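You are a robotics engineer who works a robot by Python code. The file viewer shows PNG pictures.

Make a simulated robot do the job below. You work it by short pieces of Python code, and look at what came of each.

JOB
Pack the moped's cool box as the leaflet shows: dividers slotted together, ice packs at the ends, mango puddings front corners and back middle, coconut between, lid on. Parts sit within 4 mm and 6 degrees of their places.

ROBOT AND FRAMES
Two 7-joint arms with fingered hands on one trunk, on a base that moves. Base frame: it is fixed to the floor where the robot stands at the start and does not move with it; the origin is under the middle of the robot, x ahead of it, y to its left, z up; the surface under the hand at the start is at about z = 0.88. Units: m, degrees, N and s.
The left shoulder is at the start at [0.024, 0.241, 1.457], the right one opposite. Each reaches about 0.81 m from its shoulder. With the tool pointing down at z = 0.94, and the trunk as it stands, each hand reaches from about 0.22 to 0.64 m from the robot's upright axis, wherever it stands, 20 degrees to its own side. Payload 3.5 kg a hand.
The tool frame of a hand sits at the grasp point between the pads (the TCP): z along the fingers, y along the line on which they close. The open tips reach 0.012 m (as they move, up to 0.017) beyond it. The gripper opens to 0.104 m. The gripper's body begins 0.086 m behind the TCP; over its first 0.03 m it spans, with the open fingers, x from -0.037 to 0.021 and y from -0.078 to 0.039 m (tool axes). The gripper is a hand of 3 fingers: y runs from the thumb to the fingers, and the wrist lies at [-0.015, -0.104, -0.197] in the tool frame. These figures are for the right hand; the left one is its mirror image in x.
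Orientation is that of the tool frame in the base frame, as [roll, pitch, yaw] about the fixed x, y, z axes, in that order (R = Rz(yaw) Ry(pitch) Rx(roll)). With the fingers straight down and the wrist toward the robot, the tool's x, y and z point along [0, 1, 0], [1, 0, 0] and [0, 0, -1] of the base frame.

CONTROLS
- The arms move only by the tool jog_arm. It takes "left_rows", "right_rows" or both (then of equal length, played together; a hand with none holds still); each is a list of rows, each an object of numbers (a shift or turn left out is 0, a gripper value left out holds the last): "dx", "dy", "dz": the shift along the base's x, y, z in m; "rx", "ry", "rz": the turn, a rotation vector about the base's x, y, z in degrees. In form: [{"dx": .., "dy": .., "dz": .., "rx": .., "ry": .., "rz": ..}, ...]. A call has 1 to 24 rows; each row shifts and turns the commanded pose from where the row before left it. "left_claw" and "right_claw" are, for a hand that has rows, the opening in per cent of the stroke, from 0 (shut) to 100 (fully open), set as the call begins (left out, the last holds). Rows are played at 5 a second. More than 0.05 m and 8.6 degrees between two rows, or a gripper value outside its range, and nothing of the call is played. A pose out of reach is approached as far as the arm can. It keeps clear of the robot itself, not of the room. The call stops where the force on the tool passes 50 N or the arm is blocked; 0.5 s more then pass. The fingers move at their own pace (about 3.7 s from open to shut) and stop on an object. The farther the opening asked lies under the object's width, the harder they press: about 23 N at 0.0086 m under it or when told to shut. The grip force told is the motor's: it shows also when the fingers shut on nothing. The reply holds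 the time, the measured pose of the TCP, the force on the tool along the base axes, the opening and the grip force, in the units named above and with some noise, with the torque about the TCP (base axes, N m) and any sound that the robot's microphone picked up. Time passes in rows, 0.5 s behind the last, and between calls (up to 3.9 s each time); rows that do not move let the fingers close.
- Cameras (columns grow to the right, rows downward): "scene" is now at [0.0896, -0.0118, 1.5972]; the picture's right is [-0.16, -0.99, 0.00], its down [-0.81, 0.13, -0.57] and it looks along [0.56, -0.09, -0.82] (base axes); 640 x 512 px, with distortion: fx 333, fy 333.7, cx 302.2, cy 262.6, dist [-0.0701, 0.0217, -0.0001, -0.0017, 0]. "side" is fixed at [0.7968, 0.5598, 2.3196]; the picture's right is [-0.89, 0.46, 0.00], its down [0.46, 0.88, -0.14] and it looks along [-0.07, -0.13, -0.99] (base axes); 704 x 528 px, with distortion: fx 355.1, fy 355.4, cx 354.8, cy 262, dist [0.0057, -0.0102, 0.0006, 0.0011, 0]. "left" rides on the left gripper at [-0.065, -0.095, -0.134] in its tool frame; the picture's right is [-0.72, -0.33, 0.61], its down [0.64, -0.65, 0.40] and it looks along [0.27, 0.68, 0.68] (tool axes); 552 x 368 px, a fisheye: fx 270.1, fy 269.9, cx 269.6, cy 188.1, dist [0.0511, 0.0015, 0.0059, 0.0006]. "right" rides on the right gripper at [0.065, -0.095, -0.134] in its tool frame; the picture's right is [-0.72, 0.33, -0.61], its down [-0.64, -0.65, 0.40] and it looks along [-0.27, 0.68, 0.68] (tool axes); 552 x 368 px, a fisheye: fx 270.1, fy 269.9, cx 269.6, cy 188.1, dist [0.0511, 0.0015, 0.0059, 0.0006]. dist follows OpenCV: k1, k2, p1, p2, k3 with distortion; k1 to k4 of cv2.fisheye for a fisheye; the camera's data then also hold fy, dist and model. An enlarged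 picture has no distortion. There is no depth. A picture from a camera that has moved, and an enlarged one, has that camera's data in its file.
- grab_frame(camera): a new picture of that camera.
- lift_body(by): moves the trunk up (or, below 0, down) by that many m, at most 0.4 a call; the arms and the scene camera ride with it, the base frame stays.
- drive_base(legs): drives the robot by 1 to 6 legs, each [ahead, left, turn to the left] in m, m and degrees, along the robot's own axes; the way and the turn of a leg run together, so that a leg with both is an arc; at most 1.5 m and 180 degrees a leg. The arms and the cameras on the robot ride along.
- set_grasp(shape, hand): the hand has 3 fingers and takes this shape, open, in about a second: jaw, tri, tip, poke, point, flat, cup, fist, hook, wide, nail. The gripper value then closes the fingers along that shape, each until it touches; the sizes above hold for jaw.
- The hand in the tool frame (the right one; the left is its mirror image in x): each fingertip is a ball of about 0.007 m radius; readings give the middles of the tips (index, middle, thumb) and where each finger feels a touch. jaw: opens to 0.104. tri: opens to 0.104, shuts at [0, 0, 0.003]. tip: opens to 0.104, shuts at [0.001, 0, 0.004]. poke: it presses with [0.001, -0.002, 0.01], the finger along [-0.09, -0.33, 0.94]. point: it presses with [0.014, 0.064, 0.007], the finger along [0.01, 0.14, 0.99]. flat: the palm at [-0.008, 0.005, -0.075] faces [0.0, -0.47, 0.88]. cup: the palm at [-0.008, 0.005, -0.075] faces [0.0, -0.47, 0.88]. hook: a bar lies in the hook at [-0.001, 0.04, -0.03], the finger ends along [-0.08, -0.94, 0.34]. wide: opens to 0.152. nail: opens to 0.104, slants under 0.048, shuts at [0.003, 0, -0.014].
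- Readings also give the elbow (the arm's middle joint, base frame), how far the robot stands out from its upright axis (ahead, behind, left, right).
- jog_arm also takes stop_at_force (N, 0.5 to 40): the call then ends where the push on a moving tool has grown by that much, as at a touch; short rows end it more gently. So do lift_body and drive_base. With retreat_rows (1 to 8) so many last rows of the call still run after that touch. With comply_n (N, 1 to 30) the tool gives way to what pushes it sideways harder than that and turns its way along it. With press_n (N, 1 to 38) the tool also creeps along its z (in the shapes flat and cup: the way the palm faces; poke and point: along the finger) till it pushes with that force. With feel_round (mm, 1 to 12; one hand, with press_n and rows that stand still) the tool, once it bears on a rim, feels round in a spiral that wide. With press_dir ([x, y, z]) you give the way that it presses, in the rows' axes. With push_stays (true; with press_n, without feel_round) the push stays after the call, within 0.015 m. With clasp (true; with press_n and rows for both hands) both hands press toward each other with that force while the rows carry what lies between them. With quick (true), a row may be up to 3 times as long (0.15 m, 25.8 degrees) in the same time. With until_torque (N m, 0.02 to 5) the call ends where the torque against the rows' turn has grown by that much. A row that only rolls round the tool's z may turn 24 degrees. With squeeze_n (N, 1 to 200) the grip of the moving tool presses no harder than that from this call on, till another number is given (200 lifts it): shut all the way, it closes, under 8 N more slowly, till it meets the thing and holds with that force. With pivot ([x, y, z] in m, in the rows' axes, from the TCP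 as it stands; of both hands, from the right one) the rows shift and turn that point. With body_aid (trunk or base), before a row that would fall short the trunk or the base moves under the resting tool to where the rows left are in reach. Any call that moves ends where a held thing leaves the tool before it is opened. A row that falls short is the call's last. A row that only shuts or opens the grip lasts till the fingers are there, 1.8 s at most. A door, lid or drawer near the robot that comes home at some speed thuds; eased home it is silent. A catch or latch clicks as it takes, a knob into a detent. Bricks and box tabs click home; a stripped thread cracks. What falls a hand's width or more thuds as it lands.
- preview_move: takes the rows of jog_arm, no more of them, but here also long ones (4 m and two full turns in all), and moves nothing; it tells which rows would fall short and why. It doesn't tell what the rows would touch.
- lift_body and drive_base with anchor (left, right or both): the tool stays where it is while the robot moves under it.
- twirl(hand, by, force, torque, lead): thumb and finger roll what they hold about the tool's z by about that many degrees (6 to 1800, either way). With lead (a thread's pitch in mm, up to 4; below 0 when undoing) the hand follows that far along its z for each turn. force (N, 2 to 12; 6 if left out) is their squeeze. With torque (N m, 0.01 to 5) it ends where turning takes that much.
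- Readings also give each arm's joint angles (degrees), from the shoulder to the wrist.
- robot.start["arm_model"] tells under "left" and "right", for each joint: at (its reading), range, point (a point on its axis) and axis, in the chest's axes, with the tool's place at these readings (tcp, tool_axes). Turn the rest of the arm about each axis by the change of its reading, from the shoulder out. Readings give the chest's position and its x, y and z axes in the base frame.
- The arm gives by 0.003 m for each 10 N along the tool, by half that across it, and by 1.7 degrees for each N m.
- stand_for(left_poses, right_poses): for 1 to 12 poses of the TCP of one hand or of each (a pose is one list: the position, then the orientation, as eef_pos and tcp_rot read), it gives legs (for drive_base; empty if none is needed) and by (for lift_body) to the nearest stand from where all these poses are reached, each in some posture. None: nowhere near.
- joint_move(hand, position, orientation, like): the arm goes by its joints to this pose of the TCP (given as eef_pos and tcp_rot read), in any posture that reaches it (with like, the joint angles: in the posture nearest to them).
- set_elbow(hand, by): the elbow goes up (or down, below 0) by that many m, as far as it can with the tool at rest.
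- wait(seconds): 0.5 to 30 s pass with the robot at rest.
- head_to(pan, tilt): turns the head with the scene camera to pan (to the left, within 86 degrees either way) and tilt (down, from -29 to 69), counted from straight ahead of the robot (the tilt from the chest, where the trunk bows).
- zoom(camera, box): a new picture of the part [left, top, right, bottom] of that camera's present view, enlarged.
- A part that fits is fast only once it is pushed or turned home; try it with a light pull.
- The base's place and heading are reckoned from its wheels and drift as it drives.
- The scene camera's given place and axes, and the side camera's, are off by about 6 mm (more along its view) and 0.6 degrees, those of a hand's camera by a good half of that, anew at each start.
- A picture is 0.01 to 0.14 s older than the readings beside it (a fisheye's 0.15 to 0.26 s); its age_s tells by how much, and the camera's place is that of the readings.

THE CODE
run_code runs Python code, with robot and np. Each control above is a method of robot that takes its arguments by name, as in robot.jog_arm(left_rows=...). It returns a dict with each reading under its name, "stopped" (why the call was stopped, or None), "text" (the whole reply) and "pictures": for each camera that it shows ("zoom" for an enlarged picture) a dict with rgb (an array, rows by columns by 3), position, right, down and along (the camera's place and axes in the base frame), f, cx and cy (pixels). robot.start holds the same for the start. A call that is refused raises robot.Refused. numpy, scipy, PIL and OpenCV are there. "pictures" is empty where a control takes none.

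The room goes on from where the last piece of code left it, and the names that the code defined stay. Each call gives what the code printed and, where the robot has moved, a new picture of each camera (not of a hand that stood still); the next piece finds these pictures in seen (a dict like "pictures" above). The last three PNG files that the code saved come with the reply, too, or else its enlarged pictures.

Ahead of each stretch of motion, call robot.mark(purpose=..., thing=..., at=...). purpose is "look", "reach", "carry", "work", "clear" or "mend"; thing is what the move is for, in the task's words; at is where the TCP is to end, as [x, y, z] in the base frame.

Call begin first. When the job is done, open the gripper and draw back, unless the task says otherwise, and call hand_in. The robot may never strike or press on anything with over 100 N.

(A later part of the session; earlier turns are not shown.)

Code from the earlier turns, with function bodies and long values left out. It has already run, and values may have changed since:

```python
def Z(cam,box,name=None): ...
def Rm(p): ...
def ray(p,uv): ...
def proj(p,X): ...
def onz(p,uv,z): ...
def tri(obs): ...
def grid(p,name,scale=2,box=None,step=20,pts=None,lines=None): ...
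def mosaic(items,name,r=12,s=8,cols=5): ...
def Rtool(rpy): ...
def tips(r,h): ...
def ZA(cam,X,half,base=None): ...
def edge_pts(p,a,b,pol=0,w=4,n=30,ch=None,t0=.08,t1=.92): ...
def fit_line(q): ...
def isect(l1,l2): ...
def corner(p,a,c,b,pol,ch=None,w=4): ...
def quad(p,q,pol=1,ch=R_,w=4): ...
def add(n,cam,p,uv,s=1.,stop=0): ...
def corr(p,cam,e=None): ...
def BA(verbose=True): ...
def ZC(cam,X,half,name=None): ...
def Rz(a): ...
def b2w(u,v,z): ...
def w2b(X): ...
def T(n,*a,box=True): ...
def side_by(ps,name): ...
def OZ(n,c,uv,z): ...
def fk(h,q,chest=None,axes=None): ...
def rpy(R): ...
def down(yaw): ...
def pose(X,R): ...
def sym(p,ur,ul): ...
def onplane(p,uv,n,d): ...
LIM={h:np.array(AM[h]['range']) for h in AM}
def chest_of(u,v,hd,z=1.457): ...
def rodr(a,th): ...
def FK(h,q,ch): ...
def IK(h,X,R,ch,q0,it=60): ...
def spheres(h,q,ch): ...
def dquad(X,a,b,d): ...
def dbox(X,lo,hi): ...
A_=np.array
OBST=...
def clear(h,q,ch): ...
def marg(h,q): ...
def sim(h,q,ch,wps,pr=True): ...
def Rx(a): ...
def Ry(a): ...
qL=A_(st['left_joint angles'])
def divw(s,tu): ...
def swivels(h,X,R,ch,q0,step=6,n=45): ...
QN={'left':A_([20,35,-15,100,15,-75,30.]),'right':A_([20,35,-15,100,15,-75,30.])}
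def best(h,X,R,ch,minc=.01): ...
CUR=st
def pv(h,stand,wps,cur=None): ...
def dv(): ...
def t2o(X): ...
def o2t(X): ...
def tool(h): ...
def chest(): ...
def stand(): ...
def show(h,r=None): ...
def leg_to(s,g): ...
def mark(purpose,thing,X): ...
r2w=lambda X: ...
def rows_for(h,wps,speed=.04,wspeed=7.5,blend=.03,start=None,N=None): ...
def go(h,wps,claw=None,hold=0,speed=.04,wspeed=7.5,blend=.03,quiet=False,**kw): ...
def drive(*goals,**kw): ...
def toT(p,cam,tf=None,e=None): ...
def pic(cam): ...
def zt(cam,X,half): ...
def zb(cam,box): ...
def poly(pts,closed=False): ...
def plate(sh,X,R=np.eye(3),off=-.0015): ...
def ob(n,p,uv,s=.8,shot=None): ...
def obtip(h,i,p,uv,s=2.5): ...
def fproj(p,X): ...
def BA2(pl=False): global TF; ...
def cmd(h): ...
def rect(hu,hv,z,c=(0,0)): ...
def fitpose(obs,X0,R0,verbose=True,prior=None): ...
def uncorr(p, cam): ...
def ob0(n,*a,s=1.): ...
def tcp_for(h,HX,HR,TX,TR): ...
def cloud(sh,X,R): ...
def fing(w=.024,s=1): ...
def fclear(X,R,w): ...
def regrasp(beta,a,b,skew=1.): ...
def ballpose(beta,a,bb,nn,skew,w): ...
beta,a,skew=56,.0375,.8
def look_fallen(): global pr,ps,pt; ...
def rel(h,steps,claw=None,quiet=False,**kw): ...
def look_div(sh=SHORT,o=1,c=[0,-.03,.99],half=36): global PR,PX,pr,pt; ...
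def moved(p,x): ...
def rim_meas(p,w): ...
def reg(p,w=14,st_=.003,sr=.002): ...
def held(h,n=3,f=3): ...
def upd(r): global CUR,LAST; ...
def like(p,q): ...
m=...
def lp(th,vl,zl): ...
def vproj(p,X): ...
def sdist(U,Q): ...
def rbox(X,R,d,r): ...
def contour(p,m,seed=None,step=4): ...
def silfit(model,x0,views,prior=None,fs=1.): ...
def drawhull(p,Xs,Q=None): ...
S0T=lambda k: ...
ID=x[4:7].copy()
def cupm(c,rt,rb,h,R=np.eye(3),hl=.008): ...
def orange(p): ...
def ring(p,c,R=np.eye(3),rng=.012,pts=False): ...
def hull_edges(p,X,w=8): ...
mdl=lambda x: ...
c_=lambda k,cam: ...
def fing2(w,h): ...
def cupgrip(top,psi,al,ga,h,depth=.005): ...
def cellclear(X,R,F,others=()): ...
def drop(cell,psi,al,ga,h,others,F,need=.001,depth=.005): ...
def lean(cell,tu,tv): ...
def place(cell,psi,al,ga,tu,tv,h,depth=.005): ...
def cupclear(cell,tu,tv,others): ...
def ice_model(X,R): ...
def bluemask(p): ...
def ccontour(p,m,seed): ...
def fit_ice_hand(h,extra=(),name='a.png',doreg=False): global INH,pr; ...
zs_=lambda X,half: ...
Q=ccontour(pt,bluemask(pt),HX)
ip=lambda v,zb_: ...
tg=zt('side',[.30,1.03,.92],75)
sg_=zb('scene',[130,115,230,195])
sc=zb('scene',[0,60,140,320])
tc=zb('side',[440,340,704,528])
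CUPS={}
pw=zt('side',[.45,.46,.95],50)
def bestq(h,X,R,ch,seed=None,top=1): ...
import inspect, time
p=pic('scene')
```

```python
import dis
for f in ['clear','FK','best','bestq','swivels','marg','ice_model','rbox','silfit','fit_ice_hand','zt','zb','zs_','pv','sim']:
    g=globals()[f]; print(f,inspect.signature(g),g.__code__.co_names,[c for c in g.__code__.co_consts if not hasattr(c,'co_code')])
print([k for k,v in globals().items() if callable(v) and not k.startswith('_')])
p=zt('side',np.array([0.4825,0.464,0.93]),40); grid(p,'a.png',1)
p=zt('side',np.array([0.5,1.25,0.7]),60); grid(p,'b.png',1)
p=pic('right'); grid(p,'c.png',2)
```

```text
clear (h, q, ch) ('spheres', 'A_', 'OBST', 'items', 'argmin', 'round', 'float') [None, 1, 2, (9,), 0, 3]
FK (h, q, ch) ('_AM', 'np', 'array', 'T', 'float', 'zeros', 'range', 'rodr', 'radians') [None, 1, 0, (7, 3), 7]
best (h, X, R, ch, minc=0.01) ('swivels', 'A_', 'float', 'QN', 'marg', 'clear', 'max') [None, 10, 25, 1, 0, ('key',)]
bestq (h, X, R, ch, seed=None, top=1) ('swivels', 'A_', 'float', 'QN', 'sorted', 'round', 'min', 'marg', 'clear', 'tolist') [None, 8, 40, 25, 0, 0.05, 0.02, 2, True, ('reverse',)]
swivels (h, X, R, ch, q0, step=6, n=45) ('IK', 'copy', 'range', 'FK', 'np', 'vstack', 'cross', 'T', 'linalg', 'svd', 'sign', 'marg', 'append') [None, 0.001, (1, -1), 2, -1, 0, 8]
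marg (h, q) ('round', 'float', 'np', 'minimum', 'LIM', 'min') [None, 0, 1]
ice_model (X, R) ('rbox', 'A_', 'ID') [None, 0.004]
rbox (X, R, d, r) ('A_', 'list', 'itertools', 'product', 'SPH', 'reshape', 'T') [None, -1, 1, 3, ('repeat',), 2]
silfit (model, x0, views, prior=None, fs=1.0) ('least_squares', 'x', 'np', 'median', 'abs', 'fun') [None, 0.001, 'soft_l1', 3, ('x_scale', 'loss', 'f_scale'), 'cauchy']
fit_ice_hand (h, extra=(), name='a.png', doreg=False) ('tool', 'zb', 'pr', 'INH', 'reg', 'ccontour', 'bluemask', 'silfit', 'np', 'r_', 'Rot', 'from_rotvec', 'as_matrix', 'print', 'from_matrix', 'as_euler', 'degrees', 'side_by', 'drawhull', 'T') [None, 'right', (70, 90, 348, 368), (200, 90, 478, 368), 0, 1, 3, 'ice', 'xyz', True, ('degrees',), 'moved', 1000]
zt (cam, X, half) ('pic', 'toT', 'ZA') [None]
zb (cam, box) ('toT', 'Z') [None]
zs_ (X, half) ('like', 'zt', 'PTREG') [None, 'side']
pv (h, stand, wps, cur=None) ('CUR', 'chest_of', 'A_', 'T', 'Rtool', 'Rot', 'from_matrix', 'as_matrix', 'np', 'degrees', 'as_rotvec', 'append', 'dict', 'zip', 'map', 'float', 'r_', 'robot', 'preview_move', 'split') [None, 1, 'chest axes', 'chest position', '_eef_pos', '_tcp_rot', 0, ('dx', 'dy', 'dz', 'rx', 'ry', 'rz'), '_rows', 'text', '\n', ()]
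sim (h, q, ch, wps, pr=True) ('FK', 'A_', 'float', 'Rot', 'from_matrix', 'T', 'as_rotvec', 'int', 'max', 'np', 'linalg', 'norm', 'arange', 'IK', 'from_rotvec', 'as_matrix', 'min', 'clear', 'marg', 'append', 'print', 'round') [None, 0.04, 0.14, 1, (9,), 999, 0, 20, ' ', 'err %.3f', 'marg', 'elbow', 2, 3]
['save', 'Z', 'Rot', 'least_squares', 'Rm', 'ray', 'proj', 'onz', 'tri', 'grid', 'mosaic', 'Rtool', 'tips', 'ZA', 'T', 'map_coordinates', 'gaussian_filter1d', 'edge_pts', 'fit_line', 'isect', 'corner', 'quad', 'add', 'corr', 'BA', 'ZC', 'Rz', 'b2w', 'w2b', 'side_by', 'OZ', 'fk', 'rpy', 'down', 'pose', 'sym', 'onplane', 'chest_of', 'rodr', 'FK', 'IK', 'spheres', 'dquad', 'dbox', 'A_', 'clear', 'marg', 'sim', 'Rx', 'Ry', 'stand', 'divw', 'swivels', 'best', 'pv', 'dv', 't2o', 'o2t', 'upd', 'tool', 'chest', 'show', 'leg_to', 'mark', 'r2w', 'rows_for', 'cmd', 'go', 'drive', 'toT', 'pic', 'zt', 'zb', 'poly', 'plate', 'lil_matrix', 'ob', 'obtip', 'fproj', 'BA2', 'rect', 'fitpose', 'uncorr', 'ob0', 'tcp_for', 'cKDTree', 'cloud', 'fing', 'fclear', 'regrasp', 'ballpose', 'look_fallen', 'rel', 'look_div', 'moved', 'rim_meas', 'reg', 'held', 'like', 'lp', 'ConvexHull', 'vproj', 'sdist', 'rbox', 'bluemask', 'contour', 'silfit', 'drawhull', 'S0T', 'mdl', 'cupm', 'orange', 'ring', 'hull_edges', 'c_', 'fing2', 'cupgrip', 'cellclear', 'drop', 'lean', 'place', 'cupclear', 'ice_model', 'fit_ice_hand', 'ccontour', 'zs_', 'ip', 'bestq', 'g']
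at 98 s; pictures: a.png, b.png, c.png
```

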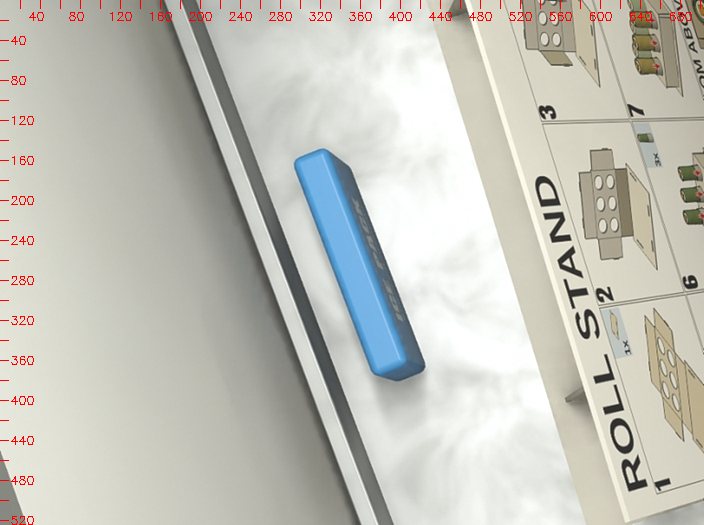

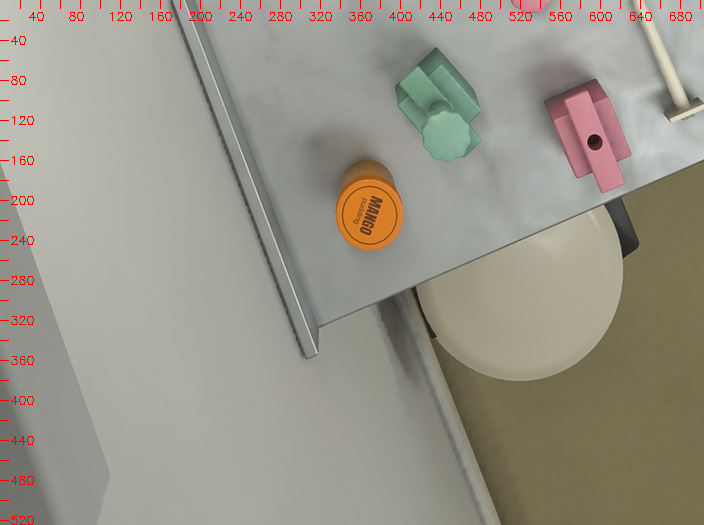

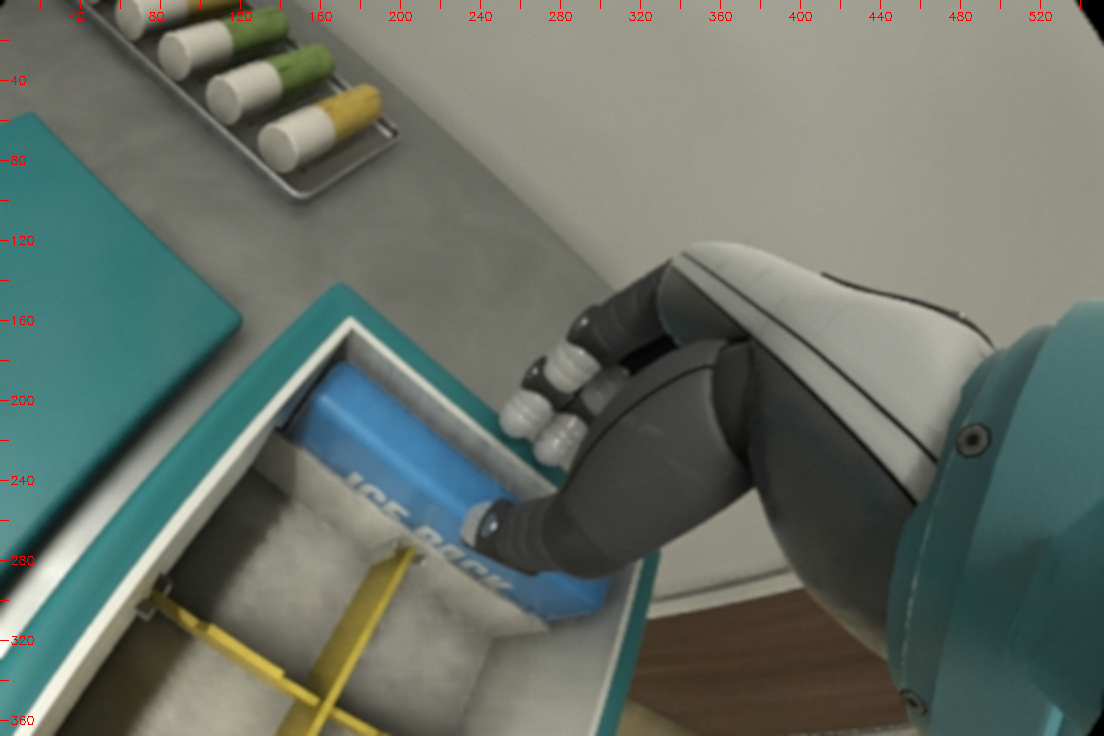

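```python
p=zt('side',np.array([0.5,1.25,0.7]),60)
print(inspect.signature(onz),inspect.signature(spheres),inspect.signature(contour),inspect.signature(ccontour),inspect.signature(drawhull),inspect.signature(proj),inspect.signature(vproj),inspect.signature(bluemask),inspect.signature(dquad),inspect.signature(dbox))
for px,z in [((529,524),0),((435,348),0),((497,524),0.08),((398,295),0.08),((497,524),0.1),((318,327),0.879),((317,353),0.93),((306,357),0.93)]:
    try: print(px,z,onz(p,px,z))
    except Exception as e: print(px,z,onz(p,*px,z))
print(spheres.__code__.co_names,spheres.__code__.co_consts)
print(list(CUR.keys()))
ch=chest(); 
q=np.array(CUR['right_joints'] if 'right_joints' in CUR else [-49,5,12,128,-20,-99,122],float)
X,R,pts,ax=FK('right',q,ch)
for s in spheres('right',q,ch): print(s[0],np.round(R.T@(s[1]-X),3),s[2])
print(np.round((pts-X)@R,3)); print(LIM,QN)
print(ch)
```

```text
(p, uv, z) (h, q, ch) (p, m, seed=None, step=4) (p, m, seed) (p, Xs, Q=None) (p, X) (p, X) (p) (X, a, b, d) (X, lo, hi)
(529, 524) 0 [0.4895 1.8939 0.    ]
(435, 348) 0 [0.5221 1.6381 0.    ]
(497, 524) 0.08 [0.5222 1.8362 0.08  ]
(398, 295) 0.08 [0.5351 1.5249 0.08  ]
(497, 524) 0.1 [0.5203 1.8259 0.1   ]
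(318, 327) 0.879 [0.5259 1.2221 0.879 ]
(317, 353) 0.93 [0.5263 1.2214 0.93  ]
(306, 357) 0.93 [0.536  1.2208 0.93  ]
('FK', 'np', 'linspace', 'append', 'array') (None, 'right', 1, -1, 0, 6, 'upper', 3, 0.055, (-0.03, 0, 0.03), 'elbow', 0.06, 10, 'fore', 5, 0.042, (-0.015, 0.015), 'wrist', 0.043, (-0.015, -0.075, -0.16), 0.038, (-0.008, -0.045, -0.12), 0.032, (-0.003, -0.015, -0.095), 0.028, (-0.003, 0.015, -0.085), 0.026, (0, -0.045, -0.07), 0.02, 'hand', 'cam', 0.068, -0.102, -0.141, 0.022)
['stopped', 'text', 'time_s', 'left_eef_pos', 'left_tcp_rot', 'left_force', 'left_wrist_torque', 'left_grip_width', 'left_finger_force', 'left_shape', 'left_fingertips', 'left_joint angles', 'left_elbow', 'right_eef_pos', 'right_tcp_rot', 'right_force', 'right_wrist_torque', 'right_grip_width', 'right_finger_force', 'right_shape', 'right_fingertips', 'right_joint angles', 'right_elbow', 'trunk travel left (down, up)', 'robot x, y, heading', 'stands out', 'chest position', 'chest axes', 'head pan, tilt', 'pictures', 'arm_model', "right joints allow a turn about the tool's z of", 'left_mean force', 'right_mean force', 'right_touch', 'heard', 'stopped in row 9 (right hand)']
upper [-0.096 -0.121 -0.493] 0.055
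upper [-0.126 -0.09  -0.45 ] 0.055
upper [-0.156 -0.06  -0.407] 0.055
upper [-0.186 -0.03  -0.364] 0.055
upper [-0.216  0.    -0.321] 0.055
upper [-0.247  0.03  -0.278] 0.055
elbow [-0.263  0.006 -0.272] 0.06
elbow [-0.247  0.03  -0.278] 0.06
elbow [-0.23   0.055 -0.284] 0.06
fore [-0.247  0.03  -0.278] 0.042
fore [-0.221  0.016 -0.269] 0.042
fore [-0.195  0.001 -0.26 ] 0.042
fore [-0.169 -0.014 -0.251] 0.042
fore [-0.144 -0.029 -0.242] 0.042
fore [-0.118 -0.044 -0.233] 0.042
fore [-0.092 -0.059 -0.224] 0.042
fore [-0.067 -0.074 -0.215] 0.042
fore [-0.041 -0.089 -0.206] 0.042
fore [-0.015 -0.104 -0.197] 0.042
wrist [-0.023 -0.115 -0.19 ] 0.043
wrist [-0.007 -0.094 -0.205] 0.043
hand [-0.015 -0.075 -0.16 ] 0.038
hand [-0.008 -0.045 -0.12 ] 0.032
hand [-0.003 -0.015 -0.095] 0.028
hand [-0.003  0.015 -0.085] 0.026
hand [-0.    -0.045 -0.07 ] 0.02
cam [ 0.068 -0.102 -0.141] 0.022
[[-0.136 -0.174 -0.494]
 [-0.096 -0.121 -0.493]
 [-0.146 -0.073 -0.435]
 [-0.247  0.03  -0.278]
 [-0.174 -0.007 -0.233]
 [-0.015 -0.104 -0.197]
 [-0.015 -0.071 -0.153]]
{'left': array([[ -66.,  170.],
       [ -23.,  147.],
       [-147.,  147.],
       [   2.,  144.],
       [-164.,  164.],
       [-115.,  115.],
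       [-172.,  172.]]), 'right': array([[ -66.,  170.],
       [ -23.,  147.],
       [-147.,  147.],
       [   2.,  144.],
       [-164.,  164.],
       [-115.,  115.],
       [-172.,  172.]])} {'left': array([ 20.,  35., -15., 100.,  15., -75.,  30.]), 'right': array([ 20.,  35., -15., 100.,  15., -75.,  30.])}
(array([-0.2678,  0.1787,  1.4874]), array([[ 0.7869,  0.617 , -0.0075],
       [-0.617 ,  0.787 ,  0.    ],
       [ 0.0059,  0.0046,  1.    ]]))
at 98 s; pictures: 380_zoom.png
```

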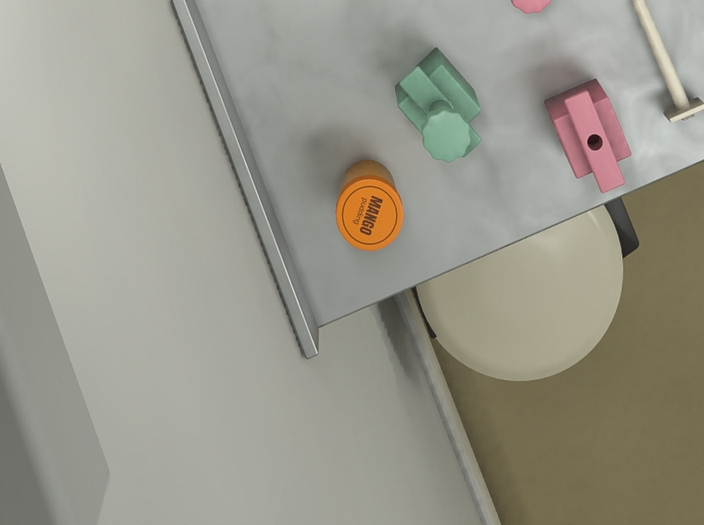

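```python
I2=np.array([0.4825,0.464,0.957])
def wgrip(psi,be,a2=0,depth=0.012,tz=-0.008):
    # be>0: hand top leans toward the robot (-u)
    R=Ry(-be)@down(psi)@Rx(a2)
    mid=I2-[0,0,depth]
    return mid-R@np.array([0,0,tz]),R
t0=time.time()
res=[]
for h,psi,hds,vs in [('right',90,[60,75,90,105],[0.1,0.2,0.3,0.4]),('right',-90,[75,90,110],[0.5,0.65]),('left',-90,[-75,-90,-105],[0.45,0.6,0.75]),('left',90,[-75,-90,-110],[0.2,0.35])]:
  for hd in hds:
    for v in vs:
      for z in [1.40,1.46]:
        for be in [10,16]:
            X,R=wgrip(psi,be); ch=chest_of(-0.272,v,hd,z)
            sh=ch[0]+ch[1][1]*(0.241 if h=='left' else -0.241)+ch[1][0]*0.02
            w=X+R@np.array([-0.015*(1 if h=='right' else -1),-0.104,-0.197])
            if np.linalg.norm(w-sh)>0.585: continue
            b=bestq(h,X,R,ch)
            if b: res.append((b[0],h,psi,hd,v,z,be,round(np.linalg.norm(w-sh),3)))
print(time.time()-t0)
res.sort(key=lambda r:-r[0][0])
for r in res[:40]: print(r)
```

```text
4.314244270324707
((1.46, 24.0, (0.01, 'fore', 'roll'), [-32.0, 64.0, 12.0, 38.0, 140.0, -42.0, -97.0]), 'right', 90, 90, 0.3, 1.4, 10, np.float64(0.567))
((1.36, 24.0, (0.008, 'fore', 'roll'), [-10.0, 68.0, -12.0, 38.0, 140.0, -45.0, -101.0]), 'right', 90, 75, 0.4, 1.4, 10, np.float64(0.567))
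((1.35, 27.0, (0.007, 'fore', 'roll'), [24.0, 64.0, -43.0, 29.0, 137.0, -42.0, -94.0]), 'right', 90, 75, 0.3, 1.4, 10, np.float64(0.576))
((1.1, 25.0, (0.002, 'fore', 'roll'), [14.0, 69.0, -41.0, 43.0, 139.0, -29.0, -93.0]), 'right', 90, 75, 0.3, 1.4, 16, np.float64(0.56))
((1.09, 21.0, (0.005, 'fore', 'roll'), [-45.0, 57.0, 29.0, 35.0, 140.0, -50.0, -108.0]), 'right', 90, 90, 0.4, 1.4, 10, np.float64(0.57))
((1.05, 27.0, (0.001, 'fore', 'roll'), [-8.0, 68.0, -15.0, 38.0, 137.0, -30.0, -89.0]), 'right', 90, 90, 0.2, 1.4, 16, np.float64(0.566))
((1.05, 28.0, (0.001, 'fore', 'roll'), [9.0, 69.0, -107.0, 30.0, 72.0, 45.0, 35.0]), 'left', -90, -90, 0.6, 1.46, 16, np.float64(0.575))
((1.01, 24.0, (0.001, 'fore', 'roll'), [-42.0, 62.0, 20.0, 49.0, 137.0, -32.0, -97.0]), 'right', 90, 90, 0.3, 1.4, 16, np.float64(0.551))
((0.92, 23.0, (-0.0, 'fore', 'roll'), [10.0, 69.0, -36.0, 40.0, 141.0, -38.0, -94.0]), 'left', -90, -75, 0.6, 1.4, 10, np.float64(0.565))
((0.92, 23.0, (-0.0, 'fore', 'roll'), [-43.0, 61.0, 21.0, 44.0, 140.0, -41.0, -98.0]), 'left', -90, -90, 0.6, 1.4, 10, np.float64(0.559))
((0.9, 27.0, (-0.002, 'fore', 'roll'), [-23.0, 67.0, 0.0, 49.0, 137.0, -35.0, -101.0]), 'right', 90, 75, 0.4, 1.4, 16, np.float64(0.551))
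((0.9, 20.0, (0.002, 'fore', 'roll'), [-46.0, 52.0, 39.0, 23.0, 138.0, -53.0, -108.0]), 'right', 90, 105, 0.3, 1.4, 10, np.float64(0.579))
((0.85, 15.0, (0.005, 'fore', 'roll'), [15.0, 65.0, -39.0, 18.0, 149.0, -44.0, -97.0]), 'right', 90, 90, 0.2, 1.4, 10, np.float64(0.582))
((0.77, 23.0, (-0.003, 'fore', 'roll'), [-30.0, 65.0, 9.0, 39.0, 141.0, -50.0, -108.0]), 'left', -90, -75, 0.45, 1.4, 10, np.float64(0.566))
((0.7, 27.0, (-0.006, 'fore', 'roll'), [37.0, 61.0, -60.0, 35.0, 137.0, -37.0, -100.0]), 'right', 90, 60, 0.4, 1.4, 16, np.float64(0.57))
((0.7, 20.0, (-0.002, 'fore', 'roll'), [-46.0, 57.0, 26.0, 37.0, 143.0, -34.0, -99.0]), 'right', 90, 105, 0.2, 1.4, 16, np.float64(0.568))
((0.7, 25.0, (-0.006, 'fore', 'roll'), [-1.0, 71.0, -28.0, 50.0, 139.0, -27.0, -93.0]), 'left', -90, -75, 0.6, 1.4, 16, np.float64(0.549))
((0.63, 22.0, (-0.005, 'cam', 'back'), [13.0, 73.0, -121.0, 45.0, 131.0, -29.0, 150.0]), 'left', 90, -90, 0.35, 1.46, 16, np.float64(0.558))
((0.6, 25.0, (-0.008, 'fore', 'roll'), [-1.0, 69.0, -25.0, 39.0, 139.0, -27.0, -87.0]), 'left', -90, -90, 0.75, 1.4, 16, np.float64(0.565))
((0.6, 31.0, (-0.008, 'fore', 'roll'), [11.0, 70.0, -112.0, 34.0, 121.0, -29.0, 141.0]), 'left', 90, -75, 0.2, 1.46, 16, np.float64(0.571))
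((0.5, 20.0, (-0.006, 'fore', 'roll'), [-31.0, 61.0, 15.0, 23.0, 144.0, -45.0, -98.0]), 'left', -90, -105, 0.75, 1.4, 10, np.float64(0.58))
((0.46, 19.0, (-0.006, 'fore', 'roll'), [15.0, 65.0, -35.0, 21.0, 142.0, -41.0, -92.0]), 'left', -90, -90, 0.75, 1.4, 10, np.float64(0.58))
((0.43, 17.0, (-0.005, 'fore', 'roll'), [-49.0, 53.0, 31.0, 27.0, 146.0, -59.0, -118.0]), 'left', -90, -90, 0.45, 1.4, 10, np.float64(0.577))
((0.43, 17.0, (-0.005, 'cam', 'back'), [32.0, 85.0, -126.0, 57.0, 102.0, -29.0, 155.0]), 'left', 90, -75, 0.2, 1.4, 16, np.float64(0.538))
((0.4, 10.0, (0.0, 'fore', 'roll'), [-56.0, 56.0, 29.0, 47.0, 151.0, -38.0, -113.0]), 'right', 90, 90, 0.4, 1.4, 16, np.float64(0.554))
((0.37, 8.0, (0.001, 'fore', 'roll'), [-24.0, 63.0, 1.0, 11.0, 156.0, -51.0, -105.0]), 'right', 90, 105, 0.2, 1.4, 10, np.float64(0.584))
((0.37, 23.0, (-0.011, 'fore', 'roll'), [-41.0, 63.0, 18.0, 50.0, 141.0, -40.0, -110.0]), 'left', -90, -75, 0.45, 1.4, 16, np.float64(0.55))
((0.35, 10.0, (-0.001, 'fore', 'roll'), [3.0, 61.0, -71.0, 12.0, 30.0, 44.0, 53.0]), 'right', 90, 90, 0.3, 1.46, 16, np.float64(0.583))
((0.35, 20.0, (-0.009, 'fore', 'roll'), [-46.0, 59.0, 24.0, 40.0, 143.0, -31.0, -95.0]), 'left', -90, -105, 0.75, 1.4, 16, np.float64(0.564))
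((0.3, 10.0, (-0.002, 'fore', 'roll'), [18.0, 58.0, -70.0, 12.0, 8.0, 46.0, 53.0]), 'right', 90, 75, 0.4, 1.46, 16, np.float64(0.583))
((0.3, 15.0, (-0.006, 'fore', 'roll'), [-51.0, 60.0, 24.0, 54.0, 144.0, -30.0, -101.0]), 'left', -90, -90, 0.6, 1.4, 16, np.float64(0.543))
((0.27, 18.0, (-0.009, 'fore', 'roll'), [19.0, 56.0, -38.0, 20.0, 144.0, -38.0, -112.0]), 'left', -90, -75, 0.6, 1.46, 16, np.float64(0.581))
((0.27, 13.0, (-0.005, 'cam', 'back'), [46.0, 67.0, -133.0, 44.0, 105.0, -43.0, 159.0]), 'left', 90, -75, 0.35, 1.46, 16, np.float64(0.559))
((0.23, 12.0, (-0.005, 'fore', 'roll'), [-54.0, 48.0, 39.0, 30.0, 144.0, -52.0, -109.0]), 'left', -90, -105, 0.6, 1.4, 10, np.float64(0.575))
((0.21, 14.0, (-0.007, 'fore', 'roll'), [17.0, 61.0, -129.0, 16.0, 76.0, 56.0, 38.0]), 'left', -90, -75, 0.45, 1.46, 16, np.float64(0.582))
((0.19, 6.0, (-0.001, 'fore', 'roll'), [-60.0, 50.0, 33.0, 41.0, 155.0, -38.0, -112.0]), 'right', 90, 105, 0.3, 1.4, 16, np.float64(0.563))
((0.03, 22.0, (-0.017, 'fore', 'roll'), [30.0, 69.0, -123.0, 39.0, 112.0, -36.0, 150.0]), 'right', -90, 75, 0.65, 1.46, 16, np.float64(0.566))
((0.03, 7.0, (-0.005, 'fore', 'roll'), [7.0, 83.0, -64.0, 63.0, 73.0, -60.0, 165.0]), 'left', 90, -75, 0.35, 1.4, 16, np.float64(0.525))
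((0.0, 29.0, (-0.02, 'cam', 'back'), [4.0, 63.0, -15.0, 47.0, 42.0, -85.0, 143.0]), 'right', -90, 75, 0.5, 1.4, 10, np.float64(0.554))
((0.0, 32.0, (-0.02, 'cam', 'back'), [-34.0, 61.0, 18.0, 52.0, 43.0, -74.0, 135.0]), 'right', -90, 75, 0.65, 1.4, 10, np.float64(0.546))
at 98 s; pictures: none, as the robot has not moved
```

```python
SEEDS=[[10,75,-90,40,70,45,35],[10,75,-90,40,-110,-45,-145],[10,75,-90,40,120,-30,140],[10,75,-90,40,-60,30,-40],[0,65,-10,40,140,-40,-95],[20,35,-15,100,15,-75,30]]
def allq(h,X,R,ch,seeds=SEEDS):
    out=[]
    for s in seeds:
        try: qs=swivels(h,X,R,ch,A_(s,float),8,20)
        except Exception: continue
        out+=list(qs)
    return out
def bq(h,X,R,ch,seeds=SEEDS,cm=0.04):
    o=[]
    for q in allq(h,X,R,ch,seeds):
        m=marg(h,q)
        if m<6: continue
        c=clear(h,q,ch); o.append((round(min(m,20)/20+min(c[0],cm)/0.015,2),m,c,np.round(q).tolist()))
    return max(o) if o else None
t0=time.time(); res=[]
for h,psi,hds,vs in [('right',90,[70,90],[0.25,0.35,0.45]),('left',-90,[-70,-90],[0.5,0.6])]:
  for hd in hds:
    for v in vs:
      for z in [1.32,1.37,1.42]:
        for be in [8,13]:
            X,R=wgrip(psi,be); ch=chest_of(-0.272,v,hd,z)
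            b=bq(h,X,R,ch,SEEDS[:2]+SEEDS[4:5])
            if b: res.append((b,h,psi,hd,v,z,be))
print(time.time()-t0)
res.sort(key=lambda r:-r[0][0])
for r in res[:40]: print(r)
print(CUR['stands out'],CUR['trunk travel left (down, up)'])
```

```text
3.7249062061309814
((2.6, 51.0, (0.024, 'fore', 'roll'), [5.0, 96.0, -74.0, 60.0, 36.0, 30.0, 55.0]), 'right', 90, 90, 0.25, 1.32, 13)
((2.53, 47.0, (0.023, 'fore', 'roll'), [28.0, 87.0, -99.0, 49.0, 38.0, 32.0, 53.0]), 'right', 90, 90, 0.25, 1.37, 13)
((2.42, 19.0, (0.022, 'wrist', 'back'), [57.0, 104.0, -128.0, 63.0, 36.0, 36.0, 46.0]), 'right', 90, 90, 0.35, 1.32, 13)
((2.35, 19.0, (0.021, 'fore', 'roll'), [-47.0, 100.0, -25.0, 60.0, 37.0, 39.0, 45.0]), 'right', 90, 70, 0.45, 1.32, 13)
((2.27, 28.0, (0.019, 'fore', 'roll'), [54.0, 83.0, -119.0, 50.0, 24.0, 38.0, 50.0]), 'right', 90, 70, 0.45, 1.37, 13)
((2.27, 51.0, (0.019, 'wrist', 'back'), [3.0, 90.0, -96.0, 53.0, 66.0, 46.0, 34.0]), 'right', 90, 90, 0.35, 1.37, 13)
((2.27, 35.0, (0.019, 'fore', 'roll'), [9.0, 77.0, -110.0, 37.0, 71.0, 49.0, 37.0]), 'right', 90, 90, 0.35, 1.42, 13)
((2.2, 23.0, (0.018, 'fore', 'roll'), [67.0, 74.0, -124.0, 48.0, 13.0, 31.0, 64.0]), 'right', 90, 70, 0.35, 1.37, 13)
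((2.2, 26.0, (0.018, 'fore', 'roll'), [5.0, 94.0, -121.0, 57.0, 82.0, 65.0, 27.0]), 'right', 90, 90, 0.45, 1.32, 13)
((2.2, 22.0, (0.018, 'fore', 'roll'), [-44.0, 83.0, -66.0, 46.0, 76.0, 61.0, 30.0]), 'right', 90, 90, 0.45, 1.37, 13)
((2.0, 29.0, (0.015, 'fore', 'roll'), [31.0, 73.0, -118.0, 31.0, 55.0, 40.0, 51.0]), 'right', 90, 90, 0.25, 1.42, 13)
((2.0, 44.0, (0.015, 'fore', 'roll'), [-9.0, 97.0, -103.0, 63.0, 81.0, 61.0, 25.0]), 'left', -90, -90, 0.5, 1.32, 13)
((2.0, 46.0, (0.015, 'fore', 'roll'), [18.0, 101.0, -101.0, 66.0, 56.0, 38.0, 36.0]), 'left', -90, -90, 0.6, 1.32, 13)
((2.0, 55.0, (0.015, 'fore', 'roll'), [1.0, 91.0, -88.0, 57.0, 63.0, 41.0, 34.0]), 'left', -90, -90, 0.6, 1.37, 13)
((1.93, 40.0, (0.014, 'wrist', 'back'), [65.0, 81.0, -107.0, 51.0, -17.0, 38.0, 87.0]), 'right', 90, 70, 0.35, 1.32, 8)
((1.93, 20.0, (0.014, 'fore', 'roll'), [82.0, 83.0, -127.0, 59.0, -12.0, 29.0, 82.0]), 'right', 90, 70, 0.35, 1.32, 13)
((1.93, 27.0, (0.014, 'fore', 'roll'), [40.0, 70.0, -120.0, 32.0, 41.0, 46.0, 46.0]), 'right', 90, 70, 0.45, 1.42, 13)
((1.93, 38.0, (0.014, 'hand', 'back'), [-26.0, 75.0, -10.0, 40.0, -21.0, 39.0, 85.0]), 'right', 90, 90, 0.25, 1.37, 8)
((1.93, 49.0, (0.014, 'fore', 'roll'), [-17.0, 87.0, -95.0, 53.0, 81.0, 59.0, 27.0]), 'left', -90, -90, 0.5, 1.37, 13)
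((1.87, 36.0, (0.013, 'wrist', 'back'), [44.0, 72.0, -86.0, 38.0, -15.0, 41.0, 80.0]), 'right', 90, 70, 0.35, 1.37, 8)
((1.8, 24.0, (0.012, 'wrist', 'back'), [-42.0, 84.0, 4.0, 53.0, -20.0, 44.0, 79.0]), 'right', 90, 70, 0.45, 1.32, 8)
((1.8, 41.0, (0.012, 'fore', 'roll'), [10.0, 80.0, -102.0, 43.0, 65.0, 44.0, 36.0]), 'left', -90, -90, 0.6, 1.42, 13)
((1.73, 23.0, (0.011, 'fore', 'roll'), [79.0, 68.0, -124.0, 47.0, -15.0, 29.0, 92.0]), 'right', 90, 70, 0.25, 1.32, 13)
((1.73, 26.0, (0.011, 'fore', 'roll'), [50.0, 62.0, -119.0, 28.0, 26.0, 39.0, 59.0]), 'right', 90, 70, 0.35, 1.42, 13)
((1.73, 38.0, (0.011, 'wrist', 'back'), [3.0, 78.0, -44.0, 40.0, -16.0, 46.0, 72.0]), 'right', 90, 70, 0.45, 1.37, 8)
((1.73, 30.0, (0.011, 'wrist', 'back'), [56.0, 94.0, -117.0, 52.0, 15.0, 36.0, 72.0]), 'right', 90, 90, 0.25, 1.32, 8)
((1.73, 21.0, (0.011, 'fore', 'roll'), [-45.0, 101.0, -23.0, 64.0, 33.0, 34.0, 48.0]), 'left', -90, -70, 0.5, 1.32, 13)
((1.73, 25.0, (0.011, 'fore', 'roll'), [65.0, 69.0, -122.0, 40.0, 8.0, 37.0, 74.0]), 'left', -90, -70, 0.6, 1.37, 8)
((1.67, 21.0, (0.01, 'fore', 'roll'), [76.0, 63.0, -126.0, 36.0, -6.0, 39.0, 90.0]), 'right', 90, 70, 0.25, 1.32, 8)
((1.67, 44.0, (0.01, 'wrist', 'back'), [28.0, 81.0, -80.0, 46.0, -1.0, 41.0, 68.0]), 'left', -90, -70, 0.5, 1.37, 8)
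((1.67, 24.0, (0.01, 'fore', 'roll'), [62.0, 83.0, -123.0, 54.0, 20.0, 33.0, 53.0]), 'left', -90, -70, 0.5, 1.37, 13)
((1.67, 35.0, (0.01, 'fore', 'roll'), [-9.0, 75.0, -105.0, 37.0, 83.0, 59.0, 32.0]), 'left', -90, -90, 0.5, 1.42, 13)
((1.6, 55.0, (0.009, 'fore', 'roll'), [39.0, 90.0, -87.0, 57.0, -7.0, 39.0, 75.0]), 'left', -90, -70, 0.5, 1.32, 8)
((1.6, 27.0, (0.009, 'fore', 'roll'), [45.0, 72.0, -120.0, 39.0, 36.0, 40.0, 46.0]), 'left', -90, -70, 0.5, 1.42, 13)
((1.6, 29.0, (0.009, 'wrist', 'back'), [-25.0, 70.0, -27.0, 31.0, 5.0, 44.0, 64.0]), 'left', -90, -90, 0.6, 1.42, 8)
((1.53, 22.0, (0.008, 'fore', 'roll'), [80.0, 78.0, -125.0, 53.0, -11.0, 35.0, 86.0]), 'left', -90, -70, 0.6, 1.32, 8)
((1.53, 27.0, (0.008, 'fore', 'roll'), [66.0, 73.0, -120.0, 50.0, 6.0, 28.0, 70.0]), 'left', -90, -70, 0.6, 1.37, 13)
((1.52, 17.0, (0.01, 'wrist', 'back'), [-21.0, 63.0, -7.0, 19.0, -22.0, 53.0, 68.0]), 'right', 90, 90, 0.35, 1.42, 8)
((1.47, 29.0, (0.007, 'fore', 'roll'), [63.0, 59.0, -114.0, 31.0, -4.0, 33.0, 82.0]), 'right', 90, 70, 0.25, 1.37, 13)
((1.47, 12.0, (0.013, 'wrist', 'back'), [-54.0, 64.0, 25.0, 44.0, 150.0, -45.0, -100.0]), 'right', 90, 90, 0.35, 1.37, 8)
[0.5, 0.252, 0.299, 0.451] [-0.582, 0.172]
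at 98 s; pictures: none, as the robot has not moved
```

```python
A1=np.array([0.341,0.247,1.145]);A2=np.array([0.373,0.666,1.145])
ims=[]
ZZ={}
for cam in ['side','scene']:
    for k,X in [('r',A1),('l',A2)]:
        p=zt(cam,X,20); ZZ[cam,k]=p; print(cam,k,proj(p,X))
import cv2
from PIL import Image
def withpt(p,Xs,col=(255,0,0)):
    im=np.ascontiguousarray(p['rgb']).copy()
    for X in Xs:
        u=proj(p,A_(X)); cv2.drawMarker(im,(int(round(u[0])),int(round(u[1]))),col,cv2.MARKER_CROSS,14,1)
    return im
a=np.hstack([withpt(ZZ['side','r'],[A1,A1+[.01,0,0]]),withpt(ZZ['side','l'],[A2,A2+[.01,0,0]])]); Image.fromarray(a).save('a.png')
a=np.hstack([withpt(ZZ['scene','r'],[A1,A1+[0,0,.01]]),withpt(ZZ['scene','l'],[A2,A2+[0,0,.01]])]); Image.fromarray(a).save('b.png')
p=zt('side',np.array([0.4825,0.464,0.93]),30)
m=bluemask(p); Q=ccontour(p,m,proj(p,I2))
print(type(Q),np.shape(Q),ID)
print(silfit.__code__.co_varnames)
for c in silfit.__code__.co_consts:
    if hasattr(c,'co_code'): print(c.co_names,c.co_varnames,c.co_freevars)
```

```text
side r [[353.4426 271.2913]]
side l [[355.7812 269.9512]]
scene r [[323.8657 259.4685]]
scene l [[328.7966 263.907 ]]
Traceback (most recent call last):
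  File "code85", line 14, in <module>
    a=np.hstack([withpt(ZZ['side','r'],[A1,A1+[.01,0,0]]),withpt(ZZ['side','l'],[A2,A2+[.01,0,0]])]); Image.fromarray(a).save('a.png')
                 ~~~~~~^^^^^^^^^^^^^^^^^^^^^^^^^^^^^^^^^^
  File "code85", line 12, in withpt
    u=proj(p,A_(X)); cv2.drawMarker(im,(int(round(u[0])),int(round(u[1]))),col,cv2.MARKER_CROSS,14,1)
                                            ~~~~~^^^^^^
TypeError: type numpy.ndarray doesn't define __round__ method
at 98 s; pictures: 384_zoom.png, 386_zoom.png, 388_zoom.png
```

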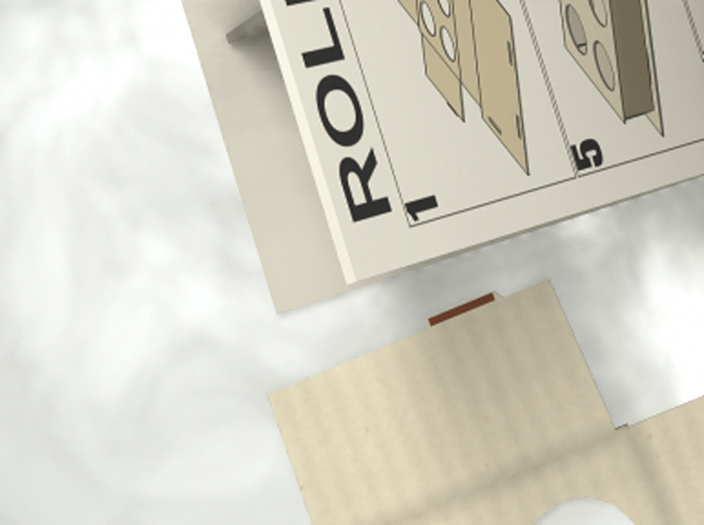

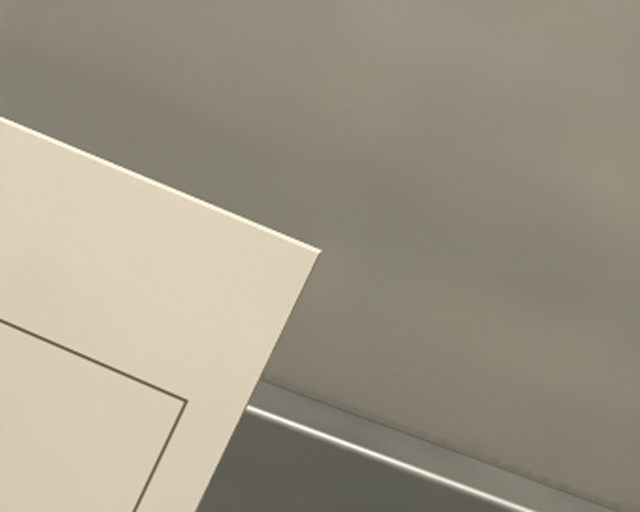

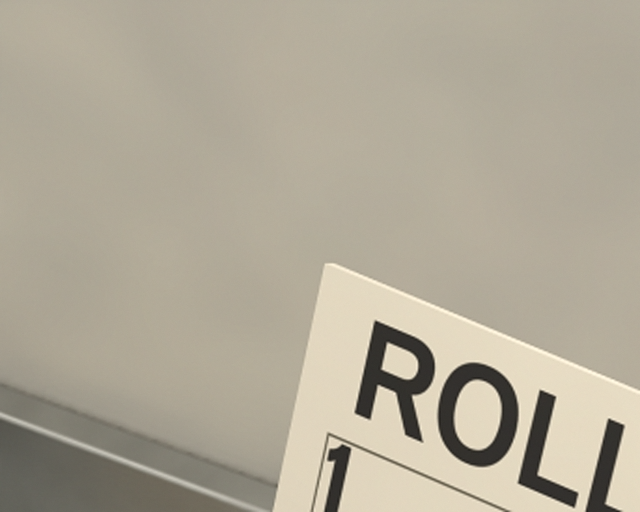

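```python
def withpt(p,Xs,col=(255,0,0)):
    im=np.ascontiguousarray(p['rgb']).copy()
    for X in Xs:
        u=proj(p,A_(X))[0]; cv2.drawMarker(im,(int(round(u[0])),int(round(u[1]))),col,cv2.MARKER_CROSS,14,1)
    return im
p=zt('side',np.array([0.4825,0.464,0.93]),30)
m=bluemask(p); Q=ccontour(p,m,proj(p,I2)[0])
print(type(Q),np.shape(Q),ID)
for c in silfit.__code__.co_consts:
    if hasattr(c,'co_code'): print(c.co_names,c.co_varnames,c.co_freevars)
try:
    x,e=silfit(lambda x: ice_model(A_([x[0],x[1],0.879+ID[2]/2]),Rz(np.degrees(x[2]))),A_([0.4825,0.464,np.pi/2]),[(p,Q)])
    print(x,np.degrees(x[2]),e)
    PI2side=(p,Q)
    im=drawhull(p,ice_model(A_([x[0],x[1],0.879+ID[2]/2]),Rz(np.degrees(x[2]))),Q); print(type(im))
except Exception as ex: print('ERR',ex)
Image.fromarray(withpt(p,[[u,v,z] for v in (0.40,0.46,0.52) for u,z in ((0.525,0.879),(0.525,0.93),(0.535,0.93))])).save('a.png')
```

```text
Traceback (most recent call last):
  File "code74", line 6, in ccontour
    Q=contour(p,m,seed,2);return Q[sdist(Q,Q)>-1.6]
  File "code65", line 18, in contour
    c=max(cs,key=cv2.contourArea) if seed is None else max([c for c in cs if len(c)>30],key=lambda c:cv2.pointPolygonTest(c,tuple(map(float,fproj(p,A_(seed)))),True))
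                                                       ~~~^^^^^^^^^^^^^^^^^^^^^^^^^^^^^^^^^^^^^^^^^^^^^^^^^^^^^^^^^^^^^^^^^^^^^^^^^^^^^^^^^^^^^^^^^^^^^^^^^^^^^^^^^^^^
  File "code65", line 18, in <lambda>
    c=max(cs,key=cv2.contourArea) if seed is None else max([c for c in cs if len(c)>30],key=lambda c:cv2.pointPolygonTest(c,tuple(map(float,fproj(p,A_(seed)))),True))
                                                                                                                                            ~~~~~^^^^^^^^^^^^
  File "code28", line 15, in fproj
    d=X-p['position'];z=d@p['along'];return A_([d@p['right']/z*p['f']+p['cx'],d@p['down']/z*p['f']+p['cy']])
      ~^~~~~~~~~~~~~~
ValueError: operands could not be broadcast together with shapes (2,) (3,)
at 98 s; pictures: 390_zoom.png
```

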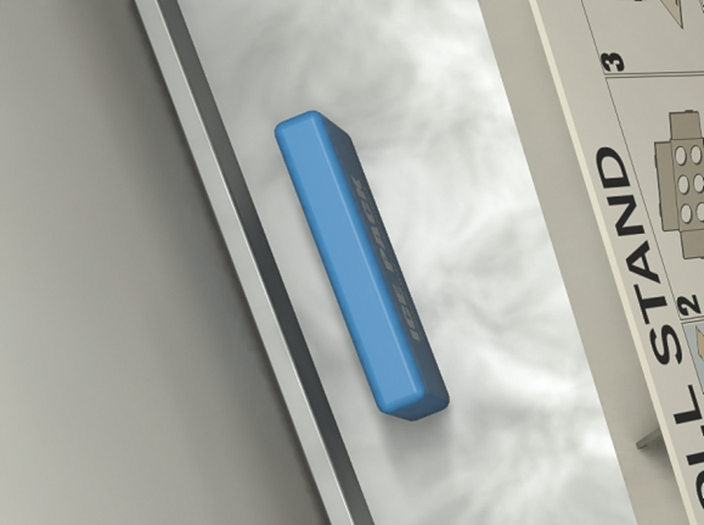

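```python
Q=ccontour(p,m,I2)
print(type(Q),np.shape(Q),ID)
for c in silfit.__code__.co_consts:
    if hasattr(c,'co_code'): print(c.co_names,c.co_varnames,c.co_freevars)
x,e=silfit(lambda x: ice_model(A_([x[0],x[1],0.879+ID[2]/2]),Rz(np.degrees(x[2]))),A_([0.4825,0.464,np.pi/2]),[(p,Q)])
print(x,np.degrees(x[2]),e)
PI2side=(p,Q)
im=drawhull(p,[ice_model(A_([x[0],x[1],0.879+ID[2]/2]),Rz(np.degrees(x[2])))],Q); print(type(im))
for px,z in [((177,0),.879),((374,524),.879),((152,0),.93),((356,524),.93),((132,0),.93),((331,524),.93)]: print(px,onz(p,px,z))
side_by([im],'a.png') if False else None
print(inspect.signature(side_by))
```

```text
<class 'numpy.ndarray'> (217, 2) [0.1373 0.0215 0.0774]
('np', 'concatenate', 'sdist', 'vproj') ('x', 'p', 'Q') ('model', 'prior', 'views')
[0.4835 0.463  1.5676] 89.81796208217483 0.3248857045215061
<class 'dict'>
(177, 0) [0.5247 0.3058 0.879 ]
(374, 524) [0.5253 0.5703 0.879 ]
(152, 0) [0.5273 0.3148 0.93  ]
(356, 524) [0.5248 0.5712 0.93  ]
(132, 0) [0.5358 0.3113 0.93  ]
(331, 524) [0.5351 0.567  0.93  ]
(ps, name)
at 98 s; pictures: none, as the robot has not moved
```

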